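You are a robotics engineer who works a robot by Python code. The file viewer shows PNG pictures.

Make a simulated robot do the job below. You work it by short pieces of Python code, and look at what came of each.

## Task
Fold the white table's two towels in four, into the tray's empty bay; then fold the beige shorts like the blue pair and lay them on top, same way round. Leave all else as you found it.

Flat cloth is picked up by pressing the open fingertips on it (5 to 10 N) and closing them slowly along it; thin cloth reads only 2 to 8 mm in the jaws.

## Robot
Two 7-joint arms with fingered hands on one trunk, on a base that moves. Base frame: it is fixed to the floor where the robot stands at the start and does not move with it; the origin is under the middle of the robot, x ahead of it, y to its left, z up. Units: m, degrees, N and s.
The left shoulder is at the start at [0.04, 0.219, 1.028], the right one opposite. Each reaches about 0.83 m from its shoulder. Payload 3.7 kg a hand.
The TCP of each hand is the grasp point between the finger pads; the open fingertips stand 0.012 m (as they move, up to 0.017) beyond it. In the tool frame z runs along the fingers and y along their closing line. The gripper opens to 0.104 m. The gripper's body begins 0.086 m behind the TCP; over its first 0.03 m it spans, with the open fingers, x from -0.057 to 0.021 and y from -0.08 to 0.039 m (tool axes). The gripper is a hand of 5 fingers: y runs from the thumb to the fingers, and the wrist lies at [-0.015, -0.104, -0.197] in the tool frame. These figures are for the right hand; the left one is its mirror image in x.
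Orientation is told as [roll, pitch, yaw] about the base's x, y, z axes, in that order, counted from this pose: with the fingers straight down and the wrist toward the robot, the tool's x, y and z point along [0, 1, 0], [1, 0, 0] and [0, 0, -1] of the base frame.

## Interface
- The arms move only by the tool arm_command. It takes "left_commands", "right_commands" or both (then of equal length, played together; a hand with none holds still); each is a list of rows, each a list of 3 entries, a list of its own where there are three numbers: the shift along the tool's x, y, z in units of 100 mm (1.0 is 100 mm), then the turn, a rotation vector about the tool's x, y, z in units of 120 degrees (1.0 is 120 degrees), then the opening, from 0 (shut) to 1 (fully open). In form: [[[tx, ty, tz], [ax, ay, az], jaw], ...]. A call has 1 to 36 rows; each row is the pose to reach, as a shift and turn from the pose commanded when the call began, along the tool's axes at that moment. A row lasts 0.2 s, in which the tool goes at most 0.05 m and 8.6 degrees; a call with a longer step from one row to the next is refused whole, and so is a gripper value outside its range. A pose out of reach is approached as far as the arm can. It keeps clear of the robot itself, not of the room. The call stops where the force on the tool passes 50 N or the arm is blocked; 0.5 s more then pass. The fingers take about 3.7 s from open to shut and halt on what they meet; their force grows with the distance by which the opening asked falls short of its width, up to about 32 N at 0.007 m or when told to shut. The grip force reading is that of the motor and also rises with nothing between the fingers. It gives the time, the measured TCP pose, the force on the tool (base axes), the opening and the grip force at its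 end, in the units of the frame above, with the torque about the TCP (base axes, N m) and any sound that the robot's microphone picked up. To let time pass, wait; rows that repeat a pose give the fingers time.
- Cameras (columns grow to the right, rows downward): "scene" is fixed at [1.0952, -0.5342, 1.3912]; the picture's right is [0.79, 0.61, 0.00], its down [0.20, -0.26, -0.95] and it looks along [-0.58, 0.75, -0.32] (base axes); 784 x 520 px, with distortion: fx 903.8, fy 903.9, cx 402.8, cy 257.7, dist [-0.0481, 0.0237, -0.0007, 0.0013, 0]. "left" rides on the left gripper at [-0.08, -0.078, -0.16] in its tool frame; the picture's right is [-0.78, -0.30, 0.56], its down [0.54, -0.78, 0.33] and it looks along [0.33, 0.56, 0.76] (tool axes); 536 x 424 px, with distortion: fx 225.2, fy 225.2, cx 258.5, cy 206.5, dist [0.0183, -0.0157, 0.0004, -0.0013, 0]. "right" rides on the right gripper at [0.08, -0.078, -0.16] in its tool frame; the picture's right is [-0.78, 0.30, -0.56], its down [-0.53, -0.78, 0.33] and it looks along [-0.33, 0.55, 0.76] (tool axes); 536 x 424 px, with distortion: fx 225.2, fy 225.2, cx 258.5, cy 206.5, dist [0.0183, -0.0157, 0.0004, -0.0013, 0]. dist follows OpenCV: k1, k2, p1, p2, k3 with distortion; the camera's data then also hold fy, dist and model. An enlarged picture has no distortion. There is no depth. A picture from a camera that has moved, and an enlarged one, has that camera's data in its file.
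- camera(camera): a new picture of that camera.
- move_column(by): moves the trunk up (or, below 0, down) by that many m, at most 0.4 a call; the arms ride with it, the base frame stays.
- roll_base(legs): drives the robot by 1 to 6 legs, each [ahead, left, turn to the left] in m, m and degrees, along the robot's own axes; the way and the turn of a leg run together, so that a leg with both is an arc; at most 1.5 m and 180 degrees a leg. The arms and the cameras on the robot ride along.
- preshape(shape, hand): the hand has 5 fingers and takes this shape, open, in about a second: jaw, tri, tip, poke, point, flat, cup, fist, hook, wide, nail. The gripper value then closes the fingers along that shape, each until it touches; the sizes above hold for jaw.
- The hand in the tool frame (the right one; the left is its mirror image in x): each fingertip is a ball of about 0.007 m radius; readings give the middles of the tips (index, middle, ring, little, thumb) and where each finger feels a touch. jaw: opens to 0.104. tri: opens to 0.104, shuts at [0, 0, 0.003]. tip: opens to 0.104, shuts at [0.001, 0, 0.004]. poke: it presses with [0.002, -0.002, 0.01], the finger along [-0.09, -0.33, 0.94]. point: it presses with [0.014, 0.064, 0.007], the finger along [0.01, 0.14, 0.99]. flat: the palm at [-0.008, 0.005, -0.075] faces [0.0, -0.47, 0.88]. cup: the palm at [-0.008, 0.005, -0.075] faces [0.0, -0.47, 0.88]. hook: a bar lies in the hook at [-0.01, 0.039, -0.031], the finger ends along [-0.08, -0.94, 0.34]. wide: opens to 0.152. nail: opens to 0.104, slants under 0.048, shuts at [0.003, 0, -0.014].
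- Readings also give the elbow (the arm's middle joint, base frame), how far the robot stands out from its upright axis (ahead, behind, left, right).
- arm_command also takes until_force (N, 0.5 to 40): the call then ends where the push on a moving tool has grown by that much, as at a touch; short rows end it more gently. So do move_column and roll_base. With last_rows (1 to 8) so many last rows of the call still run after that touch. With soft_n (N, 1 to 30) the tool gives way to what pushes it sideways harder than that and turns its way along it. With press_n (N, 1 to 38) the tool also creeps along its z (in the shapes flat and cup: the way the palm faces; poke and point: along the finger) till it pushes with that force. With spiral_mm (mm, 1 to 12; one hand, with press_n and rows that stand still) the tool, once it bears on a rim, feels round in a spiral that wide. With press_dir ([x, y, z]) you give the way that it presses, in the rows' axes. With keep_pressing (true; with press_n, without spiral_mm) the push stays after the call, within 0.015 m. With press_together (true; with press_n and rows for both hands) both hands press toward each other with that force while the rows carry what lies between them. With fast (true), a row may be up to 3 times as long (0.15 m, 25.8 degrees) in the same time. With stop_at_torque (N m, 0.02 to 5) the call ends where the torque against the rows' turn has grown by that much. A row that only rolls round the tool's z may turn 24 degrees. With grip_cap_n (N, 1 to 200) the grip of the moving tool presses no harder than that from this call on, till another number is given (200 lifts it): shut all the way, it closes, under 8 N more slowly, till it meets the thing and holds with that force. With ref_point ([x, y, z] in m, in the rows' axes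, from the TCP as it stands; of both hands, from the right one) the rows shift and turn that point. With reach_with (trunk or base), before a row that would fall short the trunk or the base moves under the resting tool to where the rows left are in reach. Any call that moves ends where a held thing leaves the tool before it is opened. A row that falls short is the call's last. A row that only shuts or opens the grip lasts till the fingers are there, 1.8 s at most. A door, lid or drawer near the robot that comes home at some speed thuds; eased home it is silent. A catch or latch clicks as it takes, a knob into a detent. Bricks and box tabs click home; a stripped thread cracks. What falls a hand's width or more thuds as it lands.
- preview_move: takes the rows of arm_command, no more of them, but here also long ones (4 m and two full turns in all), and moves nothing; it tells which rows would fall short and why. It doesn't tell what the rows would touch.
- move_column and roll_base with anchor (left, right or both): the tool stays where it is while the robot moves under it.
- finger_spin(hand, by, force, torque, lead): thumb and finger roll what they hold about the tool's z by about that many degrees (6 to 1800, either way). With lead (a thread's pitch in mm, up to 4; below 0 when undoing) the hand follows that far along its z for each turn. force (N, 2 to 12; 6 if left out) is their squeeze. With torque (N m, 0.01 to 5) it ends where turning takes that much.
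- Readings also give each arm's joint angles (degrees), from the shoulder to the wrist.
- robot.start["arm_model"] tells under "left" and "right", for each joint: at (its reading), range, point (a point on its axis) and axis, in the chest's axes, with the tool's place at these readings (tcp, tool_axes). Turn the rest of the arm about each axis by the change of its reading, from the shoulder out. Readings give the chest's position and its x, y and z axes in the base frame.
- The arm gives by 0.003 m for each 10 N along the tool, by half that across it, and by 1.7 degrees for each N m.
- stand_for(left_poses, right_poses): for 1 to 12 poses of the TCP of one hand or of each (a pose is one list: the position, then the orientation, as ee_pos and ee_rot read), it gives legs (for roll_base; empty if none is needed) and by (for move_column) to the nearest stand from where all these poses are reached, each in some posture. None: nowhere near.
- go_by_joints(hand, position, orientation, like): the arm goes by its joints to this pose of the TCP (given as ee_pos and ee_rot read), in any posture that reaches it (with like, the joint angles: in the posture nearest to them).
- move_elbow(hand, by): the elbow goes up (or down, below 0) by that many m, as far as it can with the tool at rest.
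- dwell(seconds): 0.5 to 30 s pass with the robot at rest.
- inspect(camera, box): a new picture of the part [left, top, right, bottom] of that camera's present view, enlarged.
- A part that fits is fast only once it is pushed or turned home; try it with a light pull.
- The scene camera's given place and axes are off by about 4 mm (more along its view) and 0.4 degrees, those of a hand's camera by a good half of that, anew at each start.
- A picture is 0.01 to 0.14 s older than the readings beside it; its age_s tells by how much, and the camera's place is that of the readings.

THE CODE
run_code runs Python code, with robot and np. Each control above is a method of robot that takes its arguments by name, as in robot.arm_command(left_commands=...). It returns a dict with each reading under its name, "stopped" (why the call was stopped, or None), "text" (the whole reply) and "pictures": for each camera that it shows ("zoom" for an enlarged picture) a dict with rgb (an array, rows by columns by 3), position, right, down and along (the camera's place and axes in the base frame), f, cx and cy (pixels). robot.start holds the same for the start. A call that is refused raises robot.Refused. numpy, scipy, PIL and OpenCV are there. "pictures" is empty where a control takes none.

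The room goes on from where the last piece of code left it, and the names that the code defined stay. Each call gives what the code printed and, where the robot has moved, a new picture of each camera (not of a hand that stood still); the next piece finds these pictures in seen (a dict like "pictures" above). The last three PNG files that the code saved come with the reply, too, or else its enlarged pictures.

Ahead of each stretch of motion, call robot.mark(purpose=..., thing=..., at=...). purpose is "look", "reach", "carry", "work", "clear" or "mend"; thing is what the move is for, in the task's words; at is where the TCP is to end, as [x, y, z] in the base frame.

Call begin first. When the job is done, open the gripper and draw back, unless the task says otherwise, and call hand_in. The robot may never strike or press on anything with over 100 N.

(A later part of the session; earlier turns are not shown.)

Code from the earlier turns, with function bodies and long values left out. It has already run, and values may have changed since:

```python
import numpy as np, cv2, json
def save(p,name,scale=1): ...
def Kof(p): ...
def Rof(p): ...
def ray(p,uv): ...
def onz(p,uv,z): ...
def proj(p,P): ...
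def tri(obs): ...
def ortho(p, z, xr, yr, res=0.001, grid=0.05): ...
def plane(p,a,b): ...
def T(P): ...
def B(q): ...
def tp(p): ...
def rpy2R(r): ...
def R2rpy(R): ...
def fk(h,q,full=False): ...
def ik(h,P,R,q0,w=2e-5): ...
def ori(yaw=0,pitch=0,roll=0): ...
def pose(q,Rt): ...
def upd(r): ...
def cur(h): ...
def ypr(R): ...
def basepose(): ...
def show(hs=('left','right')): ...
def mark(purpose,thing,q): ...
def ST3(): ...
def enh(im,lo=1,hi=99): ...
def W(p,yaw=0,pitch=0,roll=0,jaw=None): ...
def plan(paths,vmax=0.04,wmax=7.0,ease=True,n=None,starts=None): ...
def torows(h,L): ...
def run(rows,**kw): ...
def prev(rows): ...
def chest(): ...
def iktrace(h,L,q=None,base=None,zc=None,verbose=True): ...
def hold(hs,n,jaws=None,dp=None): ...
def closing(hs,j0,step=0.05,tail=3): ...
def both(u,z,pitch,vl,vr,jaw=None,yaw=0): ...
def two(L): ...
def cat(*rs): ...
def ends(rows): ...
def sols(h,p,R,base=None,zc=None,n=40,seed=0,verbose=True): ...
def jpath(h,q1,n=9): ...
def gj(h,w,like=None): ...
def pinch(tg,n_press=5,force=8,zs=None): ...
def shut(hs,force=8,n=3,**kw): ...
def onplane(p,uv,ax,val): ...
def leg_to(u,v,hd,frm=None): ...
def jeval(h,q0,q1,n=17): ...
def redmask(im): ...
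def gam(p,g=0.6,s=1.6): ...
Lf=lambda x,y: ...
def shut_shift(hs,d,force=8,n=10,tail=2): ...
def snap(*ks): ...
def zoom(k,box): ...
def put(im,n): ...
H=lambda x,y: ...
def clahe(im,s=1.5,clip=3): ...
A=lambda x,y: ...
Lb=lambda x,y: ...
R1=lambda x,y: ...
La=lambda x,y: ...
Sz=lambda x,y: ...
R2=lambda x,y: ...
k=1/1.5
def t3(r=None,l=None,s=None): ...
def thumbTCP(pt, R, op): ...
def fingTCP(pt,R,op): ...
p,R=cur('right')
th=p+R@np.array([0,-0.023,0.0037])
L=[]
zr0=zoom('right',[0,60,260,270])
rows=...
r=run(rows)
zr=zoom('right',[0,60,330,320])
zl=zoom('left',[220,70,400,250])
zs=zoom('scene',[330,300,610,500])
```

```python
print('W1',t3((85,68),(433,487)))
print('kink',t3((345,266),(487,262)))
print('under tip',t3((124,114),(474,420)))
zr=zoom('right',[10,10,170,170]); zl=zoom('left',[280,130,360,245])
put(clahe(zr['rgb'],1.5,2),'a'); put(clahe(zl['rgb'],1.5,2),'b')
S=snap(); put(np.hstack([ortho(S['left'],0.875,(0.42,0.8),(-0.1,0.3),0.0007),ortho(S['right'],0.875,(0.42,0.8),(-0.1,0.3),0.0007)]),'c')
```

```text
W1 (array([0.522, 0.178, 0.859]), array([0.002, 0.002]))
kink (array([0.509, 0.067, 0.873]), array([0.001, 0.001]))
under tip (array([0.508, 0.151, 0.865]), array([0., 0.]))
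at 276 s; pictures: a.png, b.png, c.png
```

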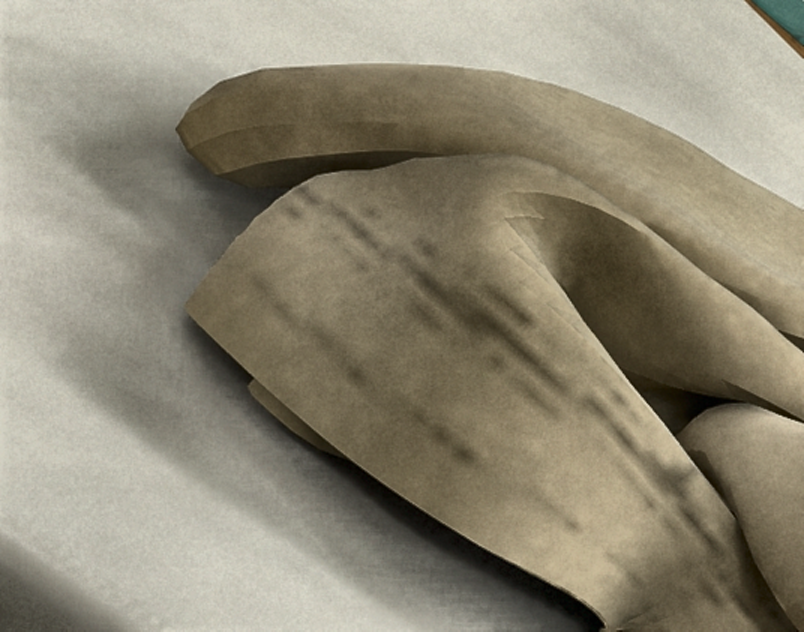

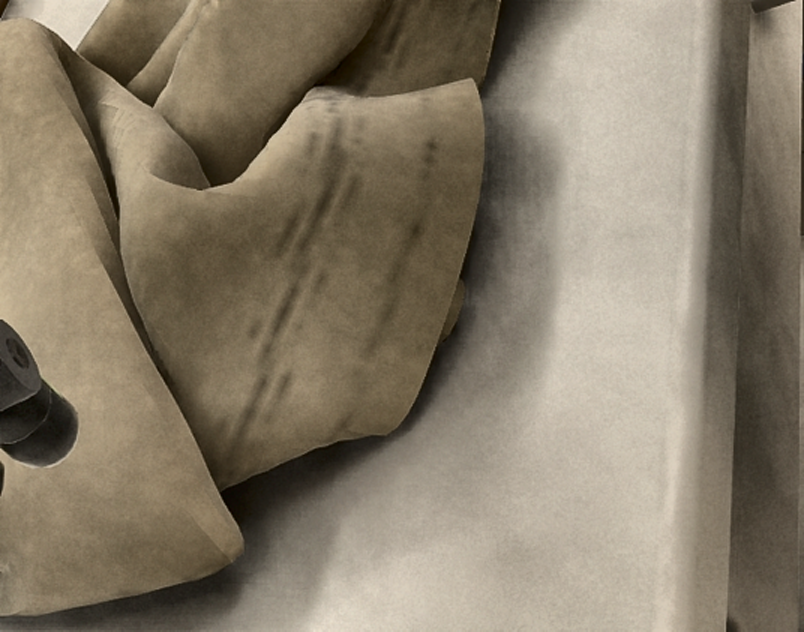

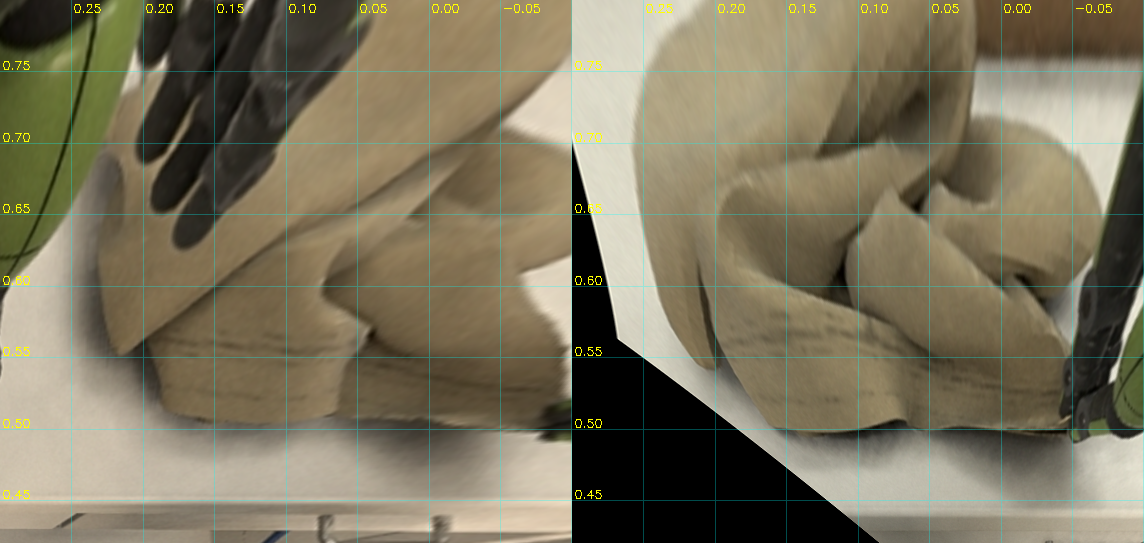

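```python
mark('reach','beige shorts, left waistband corner',(0.505,0.195,0.93))
rows=plan({'right':[W((0.492,-0.085,0.897),10,21,0,0),W((0.49,-0.12,0.897),10,22,0,0)],
           'left':[W((0.50,0.24,0.948),-42,13,0,0.33),W((0.505,0.195,0.93),-28,8,0,0.33)]},n=10)
rows['left']=[(p,R,0.33) for p,R,j in rows['left']]
iktrace('left',rows['left'][::3])
r=run(rows); print(r['stopped']); show()
zr=zoom('right',[20,20,260,260]); zl=zoom('left',[200,130,400,330]); zs=zoom('scene',[290,290,610,510])
put(clahe(zr['rgb'],1.5,2),'a'); put(clahe(zl['rgb'],1.5,2),'b'); put(clahe(zs['rgb'],1.5,2),'c')
```

```text
left [0.504 0.283 0.96 ] [-58.  17.  -0.] err 0.000 [ 87.  56. -95.  97. 115. -33. -34.] elb [0.2  0.6  1.15]
left [0.5   0.256 0.953] [-48.  15.  -0.] err 0.000 [ 88.  54. -96. 105.  82. -31.   7.] elb [0.21 0.59 1.16]
left [0.501 0.222 0.942] [-36.  11.  -0.] err 0.000 [ 84.  47. -92. 108.  57. -44.  38.] elb [0.24 0.56 1.14]
left [0.505 0.195 0.93 ] [-28.   8.   0.] err 0.000 [ 83.  39. -91. 106.  49. -54.  52.] elb [0.27 0.53 1.13]
None
t 278.8 base [-0.031  0.129  0.2  ] chest z 1.1644 out [0.6, 0.34, 0.47, 0.58]
left p [0.505 0.197 0.93 ] ypr [-27.9   8.1   0.3] open 0.035 gf 0.1 F [-0.1 -0.3  0.1] elbow [0.269 0.529 1.178] q [94.0, 37.7, -105.1, 106.7, 49.9, -47.0, 60.3]
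right p [ 0.49  -0.12   0.897] ypr [10.  22.2  0. ] open 0.0 gf 32.1 F [ 1.  -0.2 -0.5] elbow [ 0.127 -0.376  1.099] q [59.1, 68.4, -79.1, 119.1, 15.7, -43.6, 70.9]
at 279 s; pictures: scene, right, left, a.png, b.png, c.png
```

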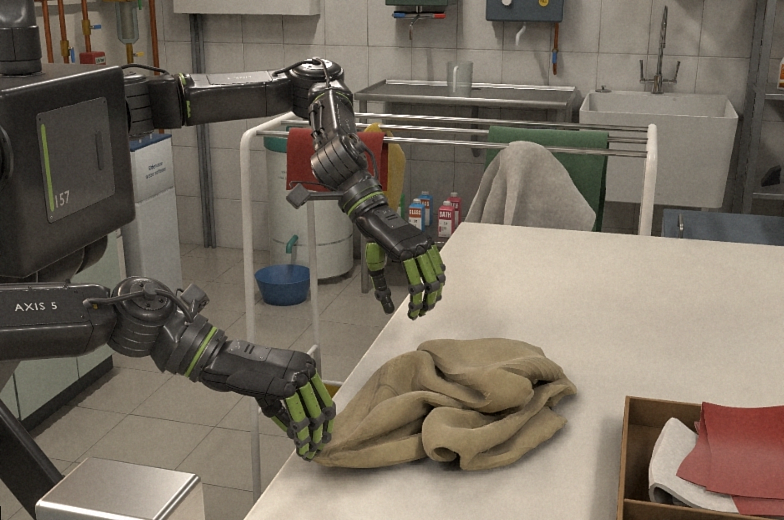

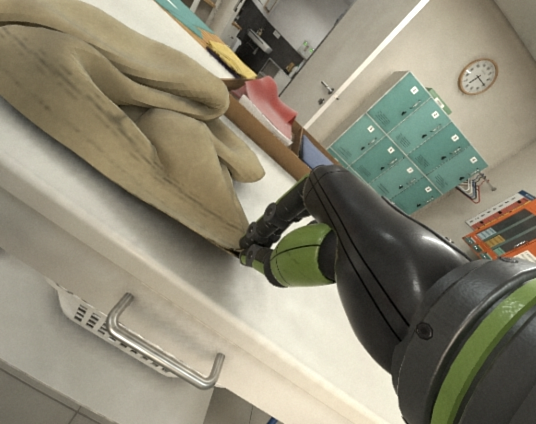

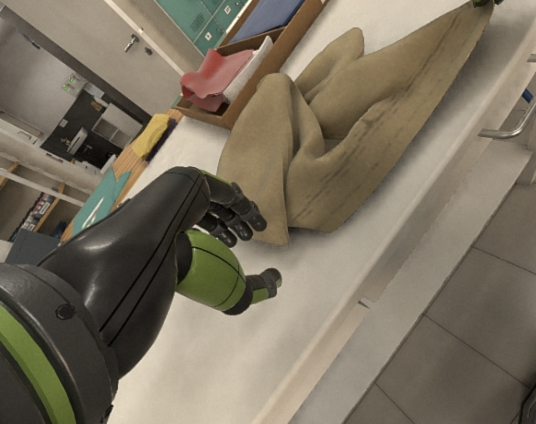

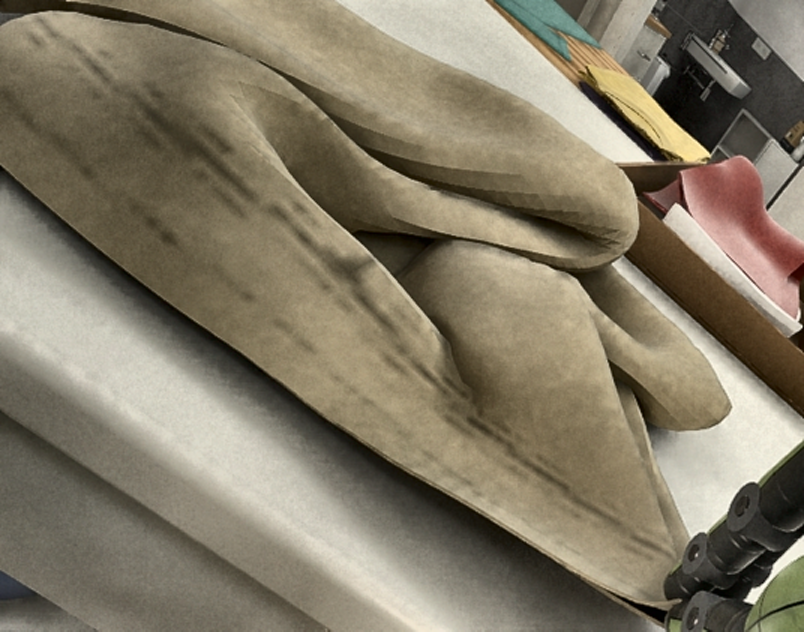

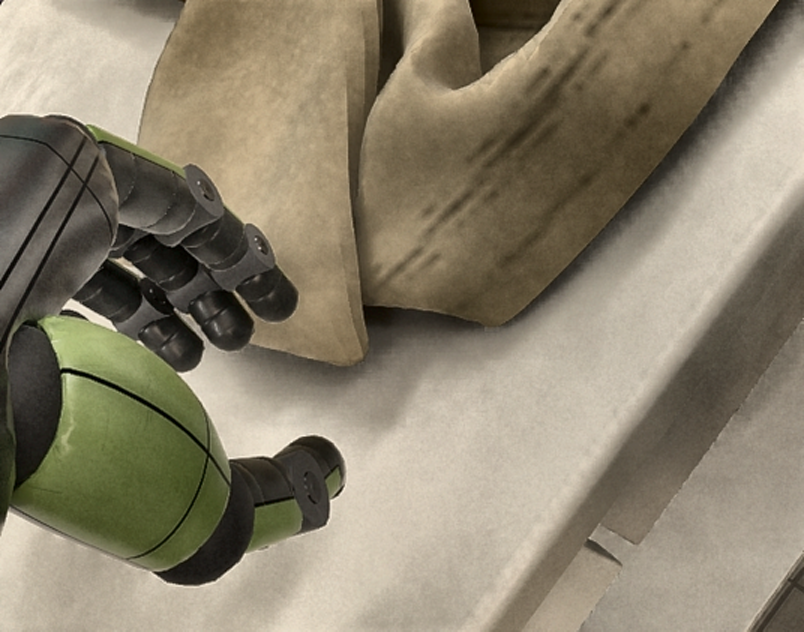

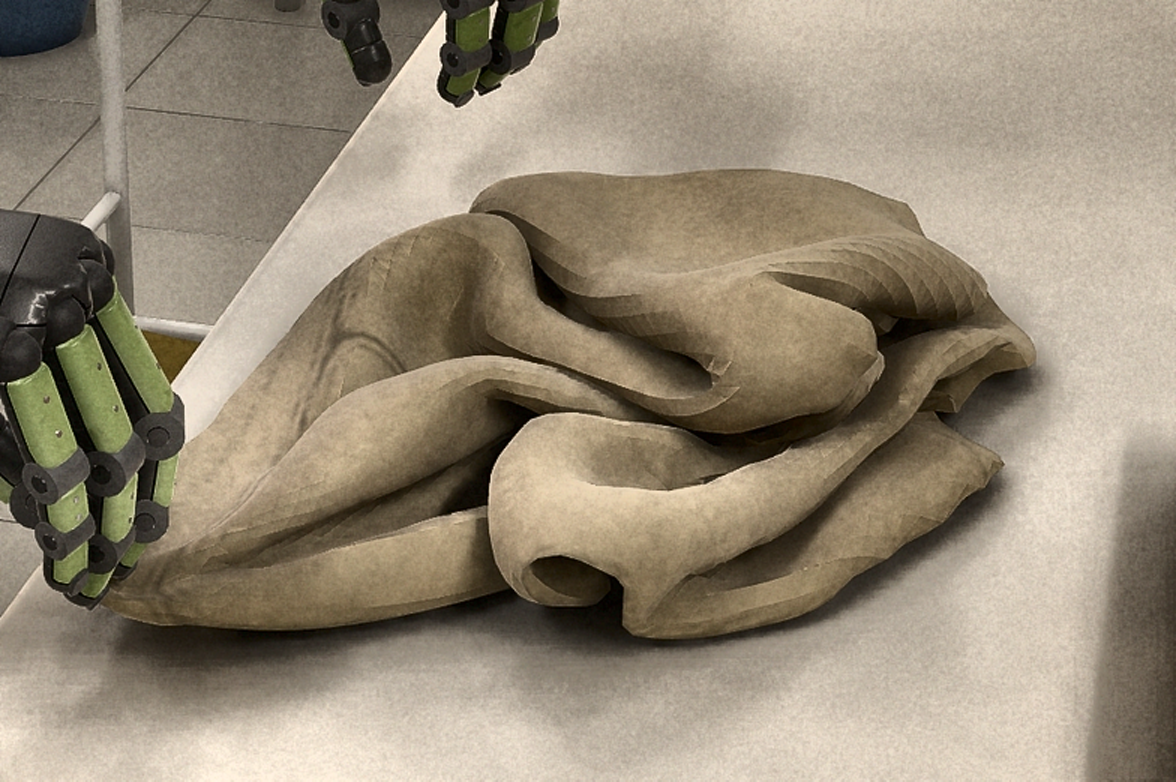

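```python
print('W1',onz(zl,np.array((498,325))*k,0.860),onz(zl,np.array((498,325))*k,0.866),'seam',onz(zl,np.array((367,303))*k,0.875),'leg',onz(zl,np.array((360,362))*k,0.863))
z1=zoom('scene',[350,335,450,420]); z2=zoom('left',[265,175,365,255]); z3=zoom('right',[0,0,150,150])
put(clahe(z1['rgb'],1.3,3),'a'); put(clahe(z2['rgb'],1.5,3),'b'); put(clahe(z3['rgb'],1.5,3),'c')
```

```text
W1 [0.501 0.148 0.86 ] [0.497 0.148 0.866] seam [0.539 0.167 0.875] leg [0.535 0.185 0.863]
at 279 s; pictures: a.png, b.png, c.png
```

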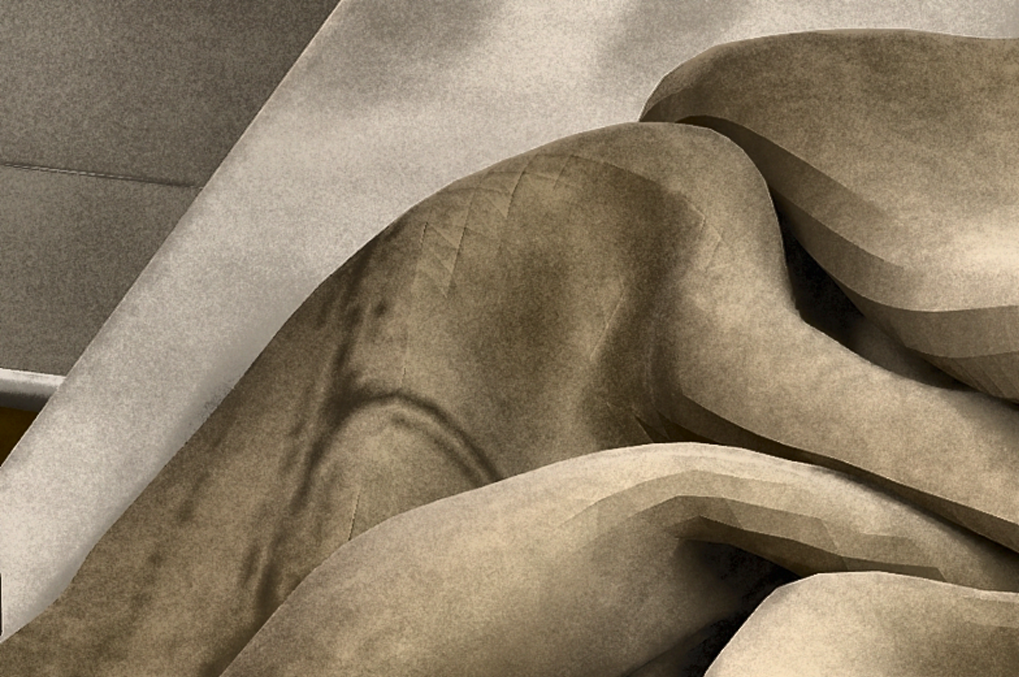

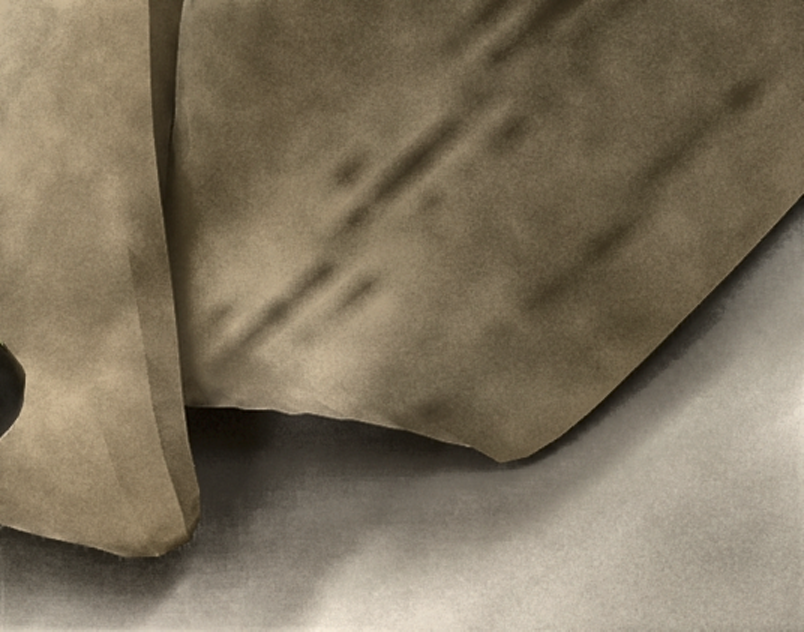

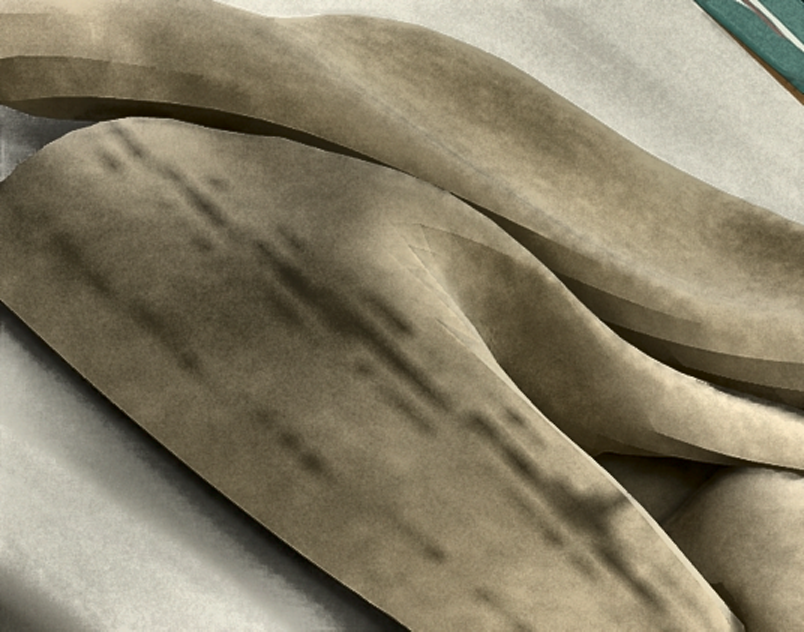

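```python
print(tri([(z3,np.array((590,510))/1.5),(z1,np.array((345,395))/1.3)]))
# band points near W1 from both hand cameras
print(tri([(z3,np.array((112,158))/1.5),(z2,np.array((358,292))/1.5)]))
print(tri([(z3,np.array((208,210))/1.5),(z2,np.array((400,178))/1.5)]))
print(tri([(z3,np.array((202,244))/1.5),(z2,np.array((510,128))/1.5)]))
print(tri([(z3,np.array((216,183))/1.5),(z2,np.array((348,168))/1.5)]))
print(tri([(z3,np.array((190,362))/1.5),(z2,np.array((740,97))/1.5)]))
S=snap(); put(ortho(S['left'],0.875,(0.42,0.8),(-0.2,0.3),0.0005),'c')
```

```text
(array([0.517, 0.034, 0.889]), [0.0022101484232174263, 0.002210148423217205])
(array([0.522, 0.143, 0.882]), [9.345065372333864e-05, 9.345065372329136e-05])
(array([0.525, 0.127, 0.884]), [0.0001621886738882266, 0.00016218867388812698])
(array([0.514, 0.115, 0.885]), [0.0005432842236538723, 0.0005432842236537031])
(array([0.529, 0.13 , 0.888]), [0.0006830562267745665, 0.0006830562267746461])
(array([0.496, 0.097, 0.875]), [0.00013688443440102154, 0.00013688443440120103])
at 279 s; pictures: c.png
```

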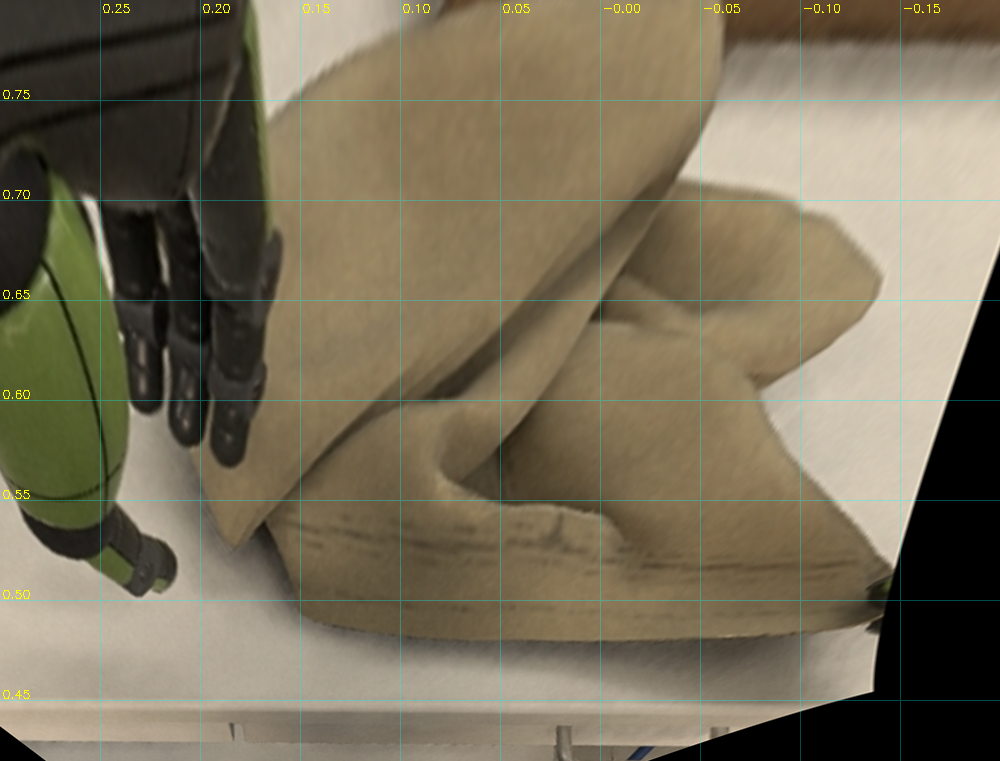

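```python
put(clahe(cv2.resize(zr0['rgb'][200:421,60:400],None,fx=2,fy=2,interpolation=cv2.INTER_CUBIC),1.5,4),'a')
z2=zoom('left',[290,190,380,260]); put(clahe(gam(z2,0.5,1),1.5,4),'b')
```

```text
at 279 s; pictures: a.png, b.png
```

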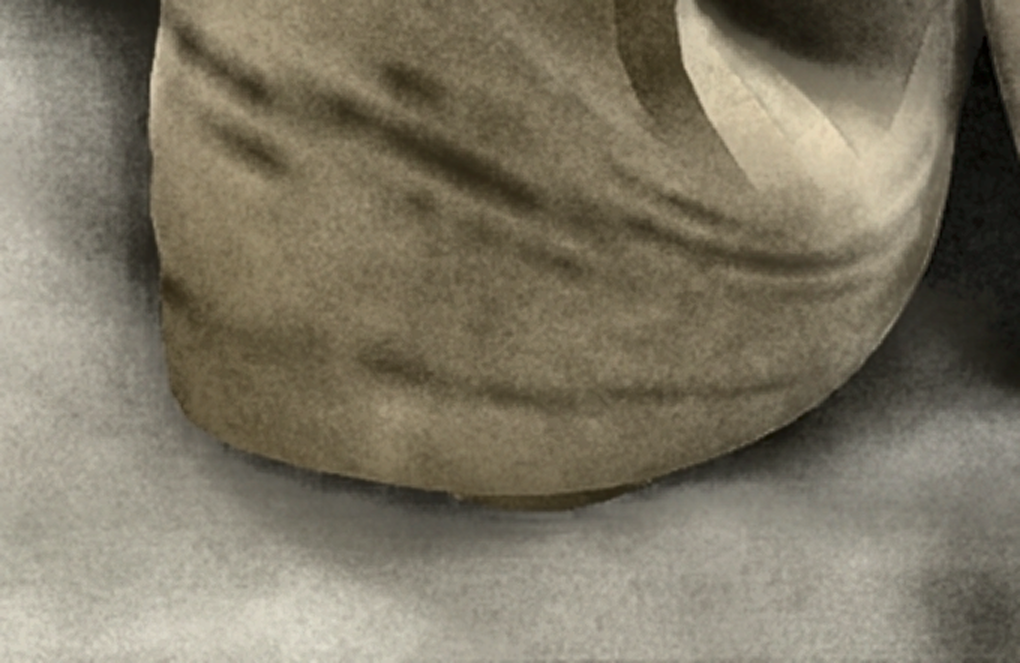

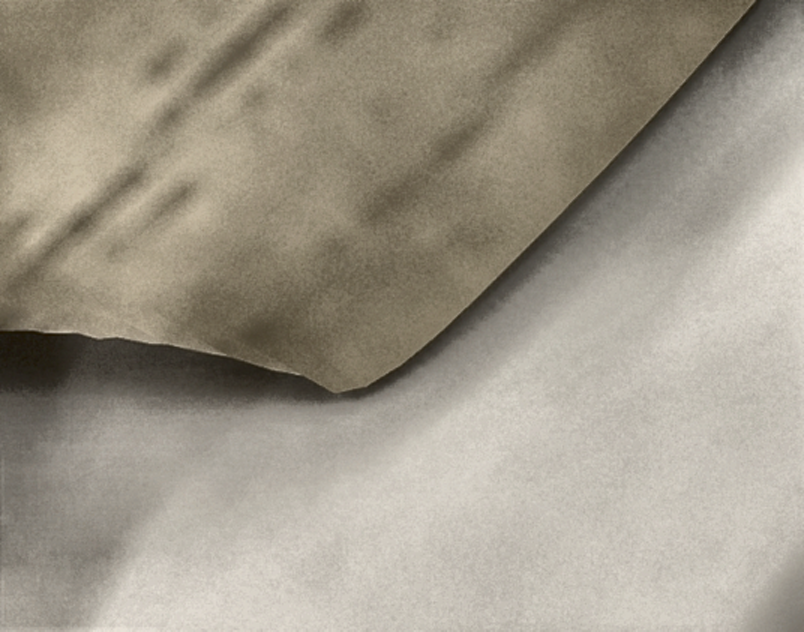

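```python
tg=np.array([0.502,0.130,0.874])
mark('reach','beige shorts, left waistband corner',tg)
rows=plan({'left':[W((0.488,0.15,0.915),-26,8,0,0.35),W((0.497,0.132,0.893),-25,5,0,0.35),W(tg,-25,2,0,0.35)]},vmax=0.016,wmax=5)
rows['left']=[(p,R,0.35) for p,R,j in rows['left']]
r=run(rows); print(r['stopped']); show(('left',))
r=run({'left':[(tg,ori(-25,2),0.35)]*4},press_n=8); show(('left',)); print(r['left_fingertips'],r.get('left_touch'))
z2=zoom('left',[190,160,370,310]); z1=zoom('scene',[330,300,480,430]); z3=zoom('right',[0,0,150,150])
put(clahe(z2['rgb'],1.5,2),'a'); put(clahe(z1['rgb'],1.2,2),'b'); put(clahe(z3['rgb'],1.5,2),'c')
```

```text
None
t 280.8 base [-0.031  0.129  0.2  ] chest z 1.1642 out [0.6, 0.34, 0.39, 0.58]
left p [0.502 0.129 0.875] ypr [-25.1   1.9  -0.1] open 0.0376 gf 0.1 F [ 0.3 -0.9  3. ] elbow [0.306 0.456 1.15 ] q [88.2, 22.9, -105.2, 95.9, 50.1, -52.2, 65.7]
t 281.8 base [-0.031  0.129  0.2  ] chest z 1.1642 out [0.6, 0.34, 0.39, 0.58]
left p [0.502 0.129 0.874] ypr [-25.2   2.3  -0.1] open 0.0367 gf 0.0 F [-0.5 -0.4  7.5] elbow [0.306 0.456 1.148] q [87.8, 22.9, -105.1, 95.7, 49.3, -51.9, 65.8]
[[-0.0058, 0.0249, 0.0042], [0.0112, 0.0241, 0.0039], [0.0283, 0.0259, 0.0005], [0.0429, 0.0272, -0.012], [0.0007, -0.0262, 0.0033]] None
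at 282 s; pictures: scene, left, a.png, b.png, c.png
```

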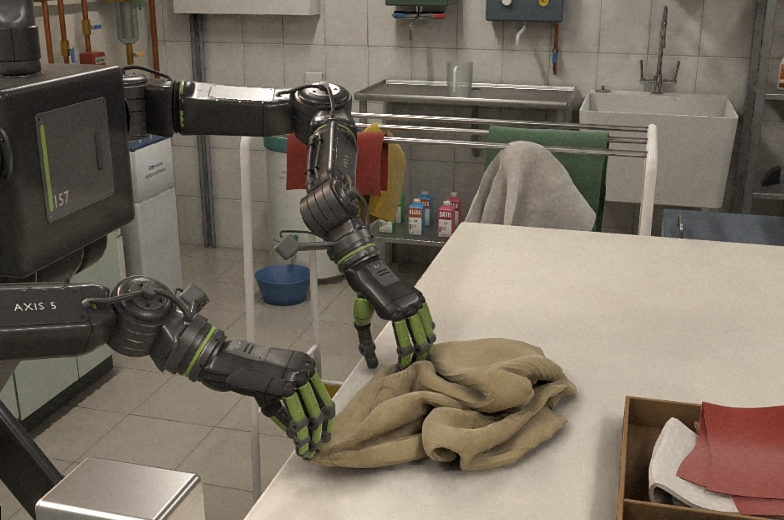

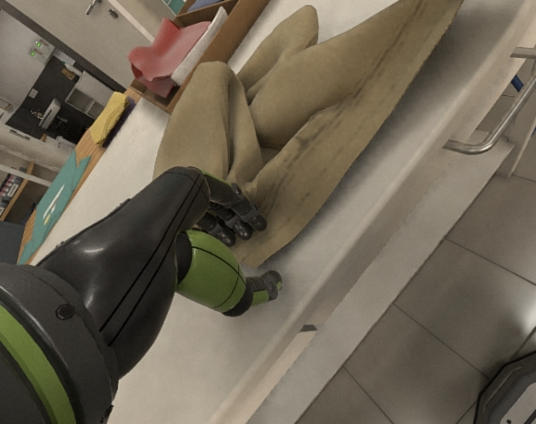

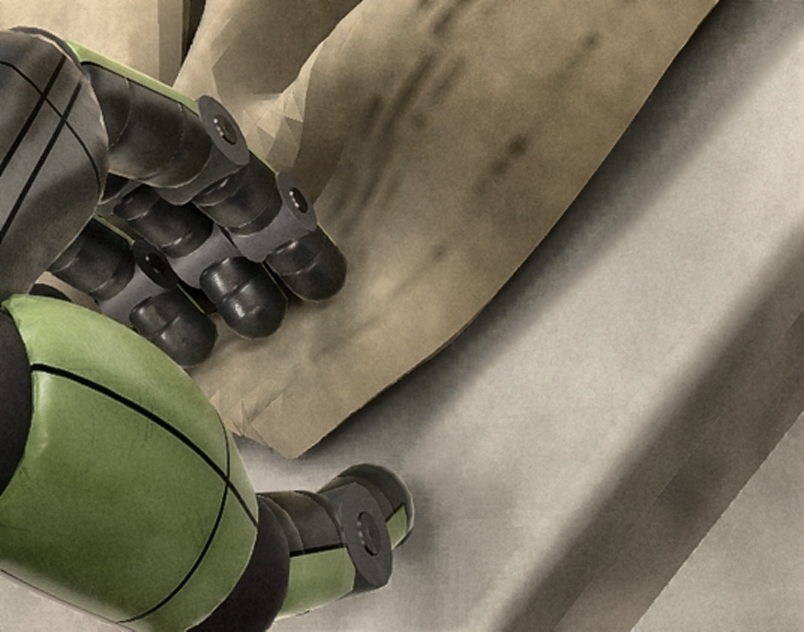

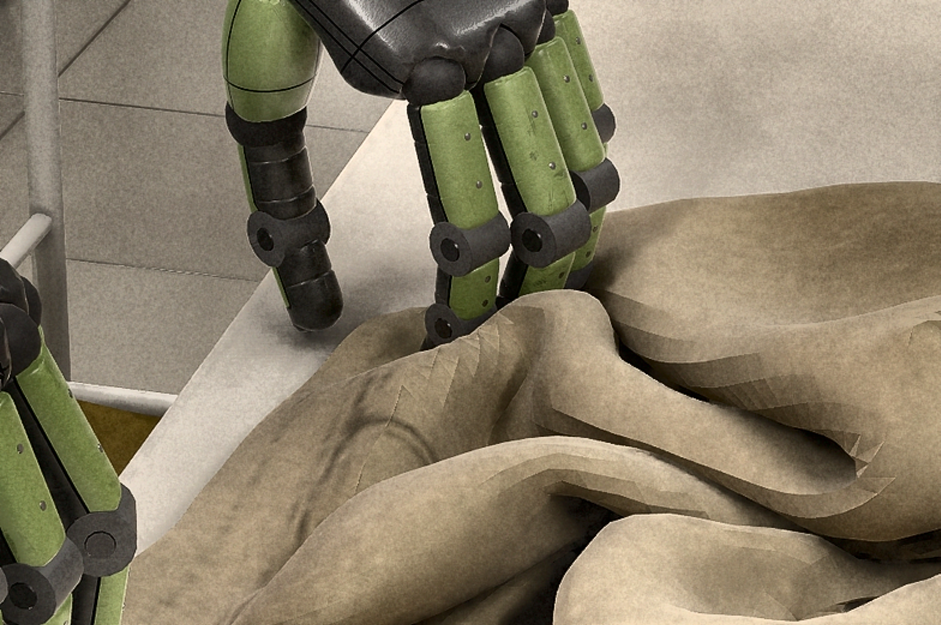

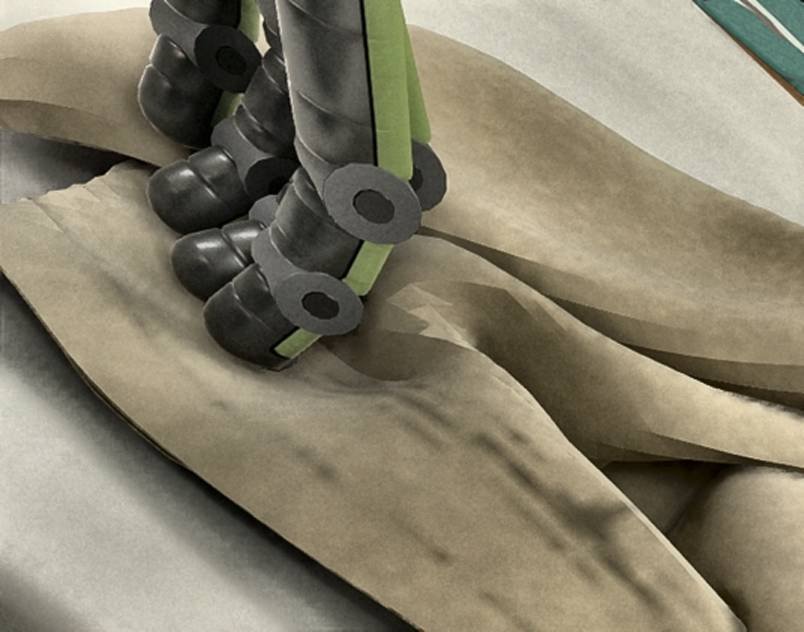

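```python
r=run(hold(('left',),2,jaws=[0,0])); show(('left',)); print(r['left_fingertips'],r.get('left_touch'))
z2=zoom('left',[190,160,370,310]); put(clahe(z2['rgb'],1.5,2),'a')
if r['left_finger_force']>20:
    mark('work','beige shorts, lift by the waistband',(0.47,0.14,0.95))
    rows=plan({'left':[W((0.497,0.13,0.888),-25,4,0,0),W((0.47,0.14,0.95),-22,22,0,0)],'right':[W((0.487,-0.12,0.905),10,23,0,0),W((0.47,-0.115,0.95),15,28,0,0)]},vmax=0.02,wmax=5)
    r=run(rows); print(r['stopped']); show()
    z2=zoom('left',[190,110,450,340]); z1=zoom('scene',[230,230,600,500]); put(clahe(z2['rgb'],1.5,2),'b'); put(clahe(z1['rgb'],1.4,2),'c')
```

```text
t 284.4 base [-0.031  0.129  0.2  ] chest z 1.1642 out [0.59, 0.34, 0.39, 0.58]
left p [0.503 0.129 0.874] ypr [-25.1   2.1  -0.1] open 0.0 gf 31.7 F [ 1.3 -0.6  7.3] elbow [0.306 0.456 1.148] q [87.9, 22.8, -105.1, 95.6, 49.7, -52.0, 65.6]
[[-0.007, 0.0039, 0.0042], [0.0107, 0.0018, 0.0024], [0.0279, -0.0001, 0.0009], [0.0431, 0.0018, -0.0119], [-0.0011, -0.0077, 0.003]] None
None
t 286.1 base [-0.031  0.129  0.2  ] chest z 1.1654 out [0.54, 0.34, 0.44, 0.59]
left p [0.469 0.141 0.947] ypr [-21.9  22.   -0.2] open 0.0 gf 31.8 F [-0.1 -2.1 -0.4] elbow [0.283 0.506 1.146] q [86.7, 33.0, -101.4, 119.7, 20.6, -63.9, 86.4]
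right p [ 0.47  -0.114  0.951] ypr [14.7 28.   0. ] open 0.0 gf 32.0 F [ 0.7  1.1 -0.7] elbow [ 0.099 -0.39   1.122] q [61.0, 75.3, -77.0, 126.8, 15.5, -39.4, 70.5]
at 286 s; pictures: scene, right, left, a.png, b.png, c.png
```

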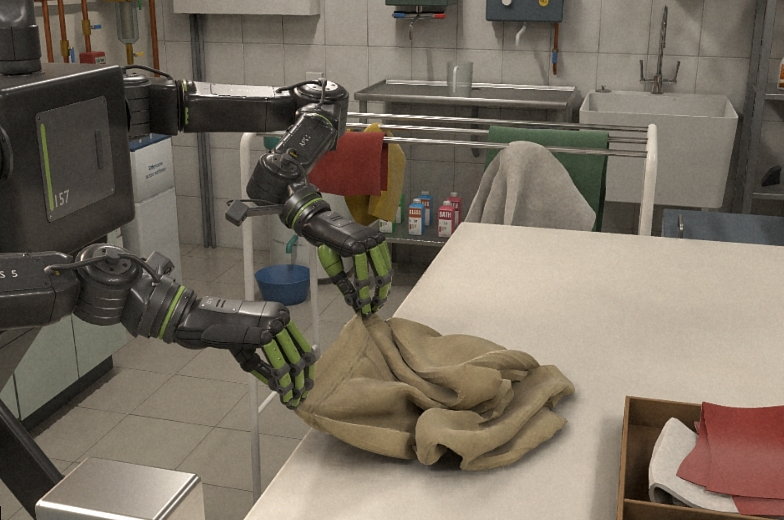

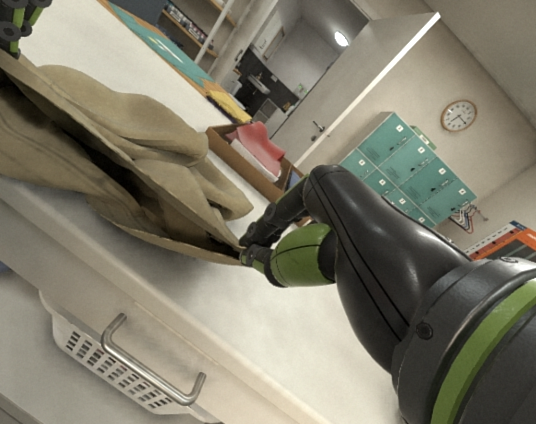

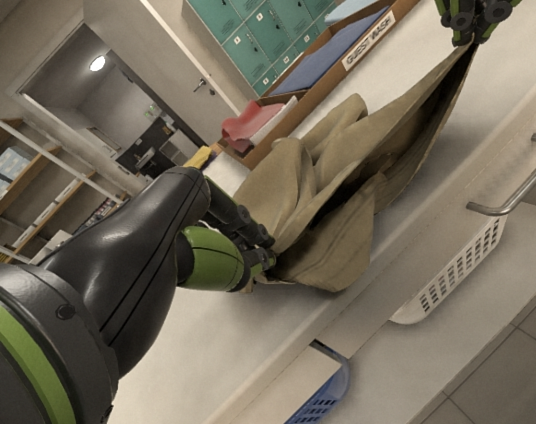

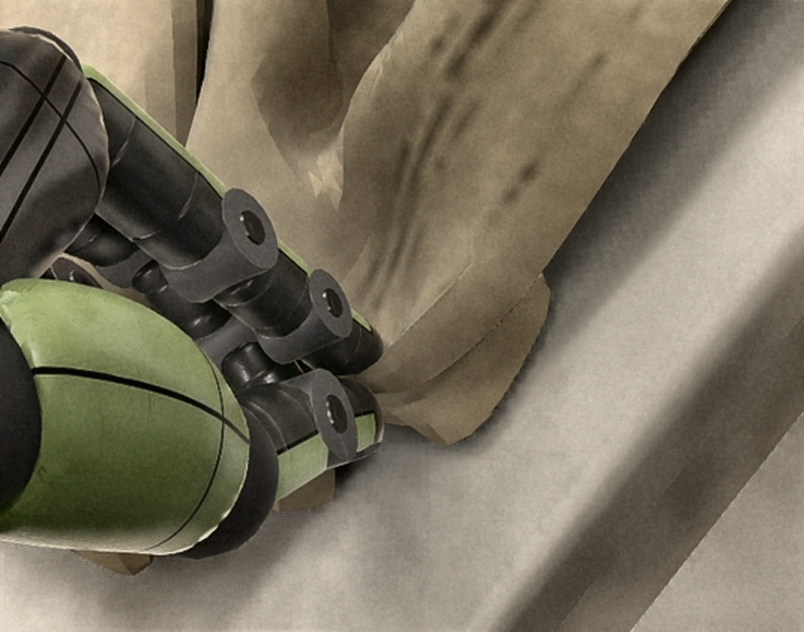

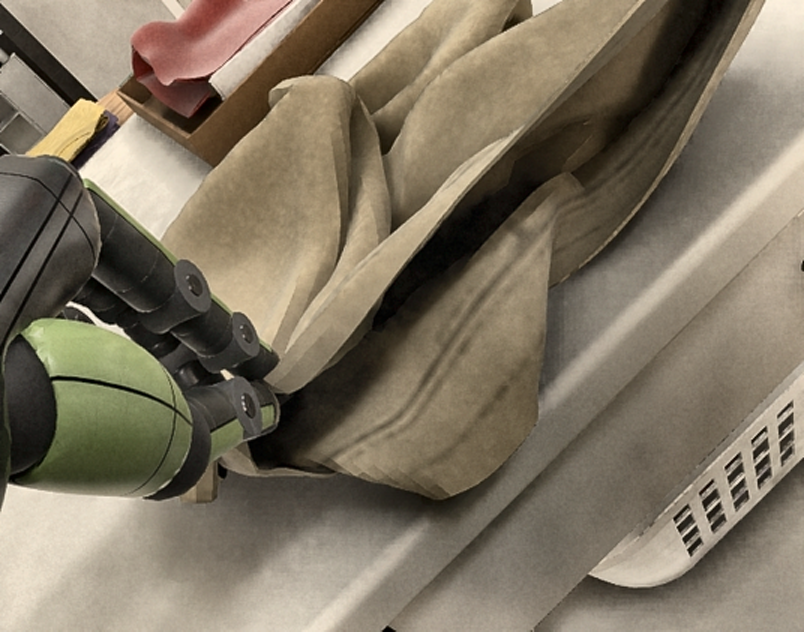

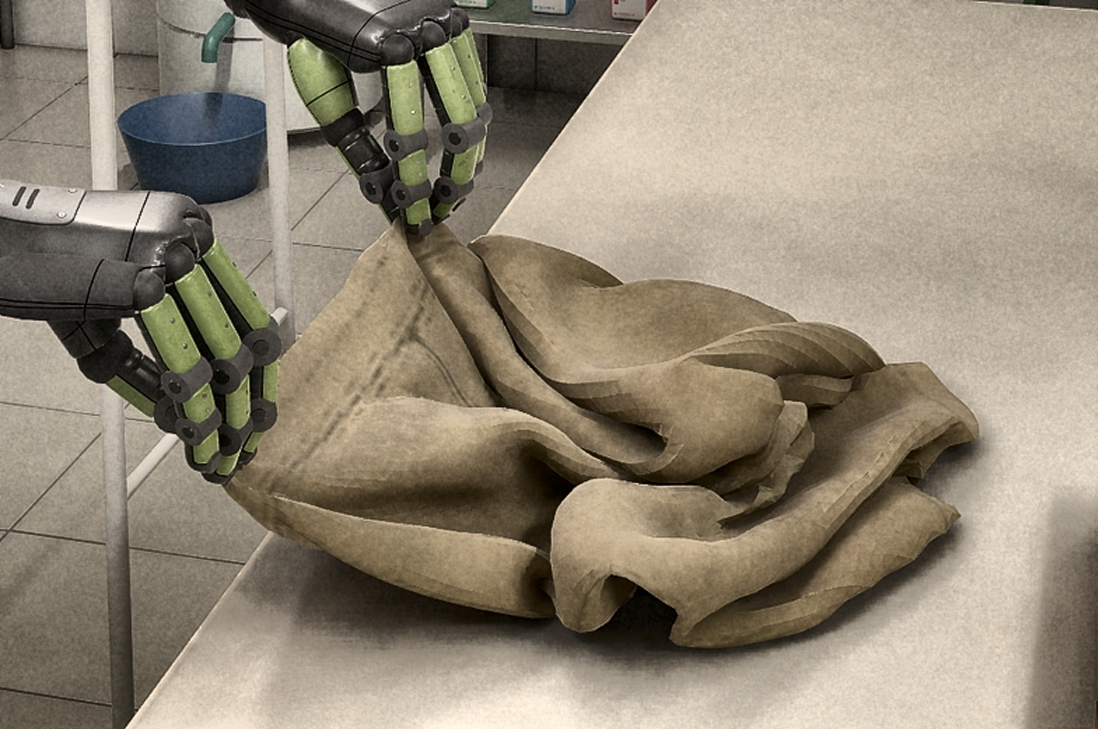

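```python
z2=zoom('left',[220,220,360,330]); z3=zoom('right',[0,40,260,290]); z1=zoom('scene',[320,285,430,380])
put(clahe(gam(z2,0.6,1),1.5,3),'a'); put(clahe(gam(z3,0.7,1),1.8,2),'b'); put(clahe(z1['rgb'],1.2,2),'c')
```

```text
at 286 s; pictures: a.png, b.png, c.png
```

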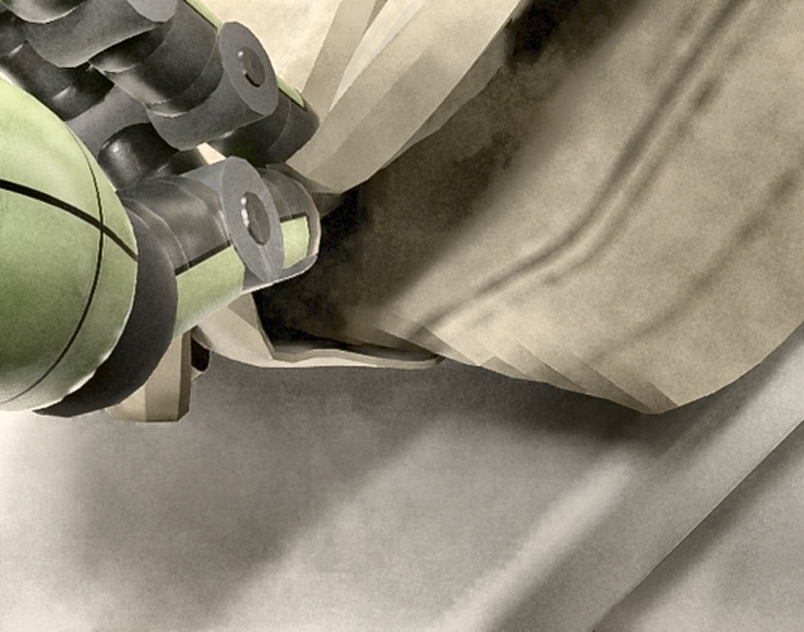

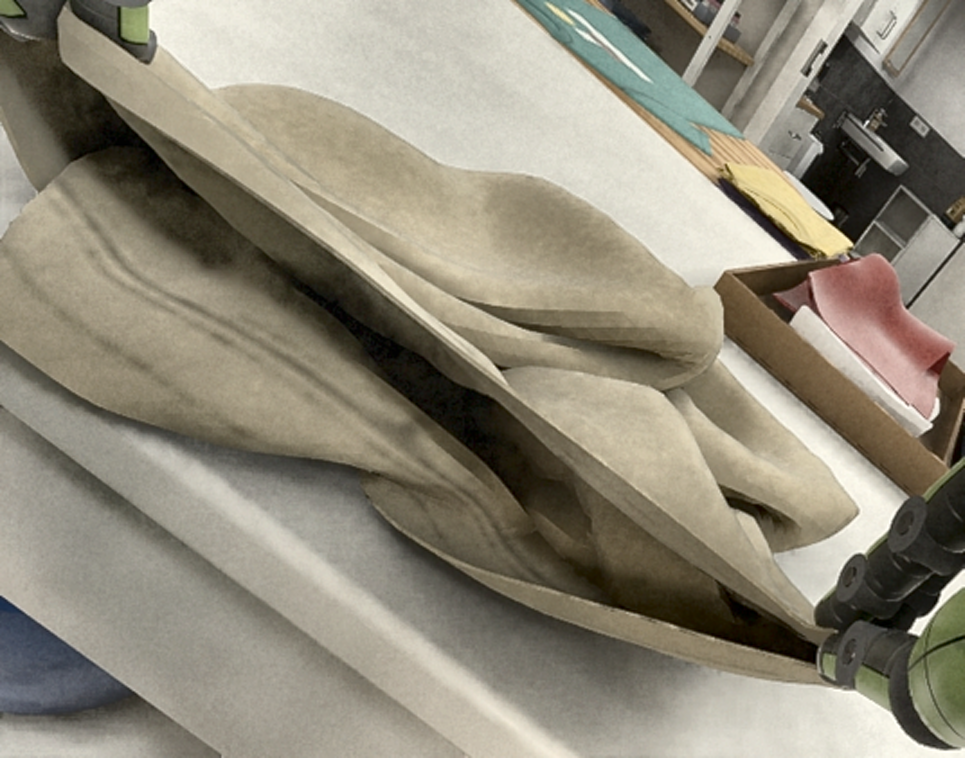

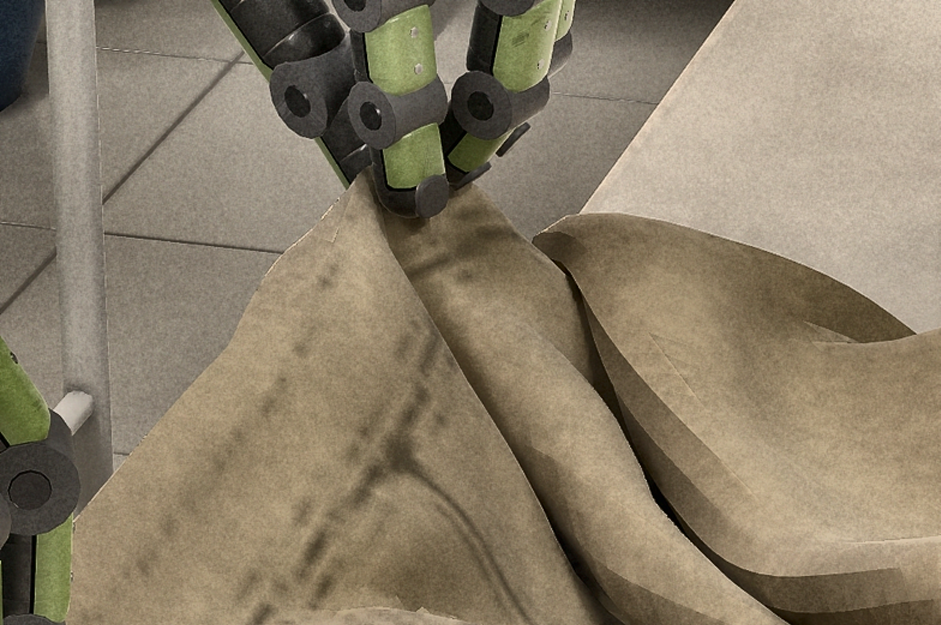

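```python
mark('work','beige shorts, lift by the waistband',(0.53,0.24,1.13))
rows=plan({'left':[W((0.48,0.18,1.03),-22,32,0,0),W((0.53,0.24,1.13),-22,42,0,0)],'right':[W((0.48,-0.075,1.03),18,36,0,0),W((0.53,-0.015,1.13),20,44,0,0)]},vmax=0.025,wmax=5)
prev(rows)
r=run(rows); print(r['stopped']); show()
z1=zoom('scene',[280,120,640,480]); put(clahe(z1['rgb'],1.6,2),'c')
S=snap('left','right'); put(clahe(S['left']['rgb'],2,2),'a'); put(clahe(S['right']['rgb'],2,2),'b')
```

```text
11 rows; every row is in reach
left fingertips at the last pose, as now bent (base frame): [[0.398, 0.423, 1.129], [0.394, 0.441, 1.13], [0.39, 0.458, 1.129], [0.384, 0.472, 1.14], [0.387, 0.429, 1.122]]
right fingertips at the last pose, as now bent (base frame): [[0.491, 0.204, 1.128], [0.502, 0.194, 1.129], [0.512, 0.176, 1.128], [0.516, 0.161, 1.139], [0.49, 0.195, 1.123]]
None
t 289.0 base [-0.031  0.129  0.2  ] chest z 1.165 out [0.59, 0.34, 0.53, 0.55]
left p [0.53  0.241 1.13 ] ypr [-22.2  41.7   0.4] open 0.0 gf 32.2 F [-0.  -2.3 -0.5] elbow [0.206 0.595 1.203] q [101.1, 53.9, -94.2, 121.4, 24.0, -46.6, 78.0]
right p [ 0.53  -0.014  1.129] ypr [20.  43.8 -0.1] open 0.0 gf 32.1 F [ 0.4 -0.3 -1.4] elbow [ 0.191 -0.348  1.137] q [78.8, 58.2, -69.3, 123.2, 25.2, -49.0, 64.4]
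at 290 s; pictures: scene, right, left, c.png, a.png, b.png
```

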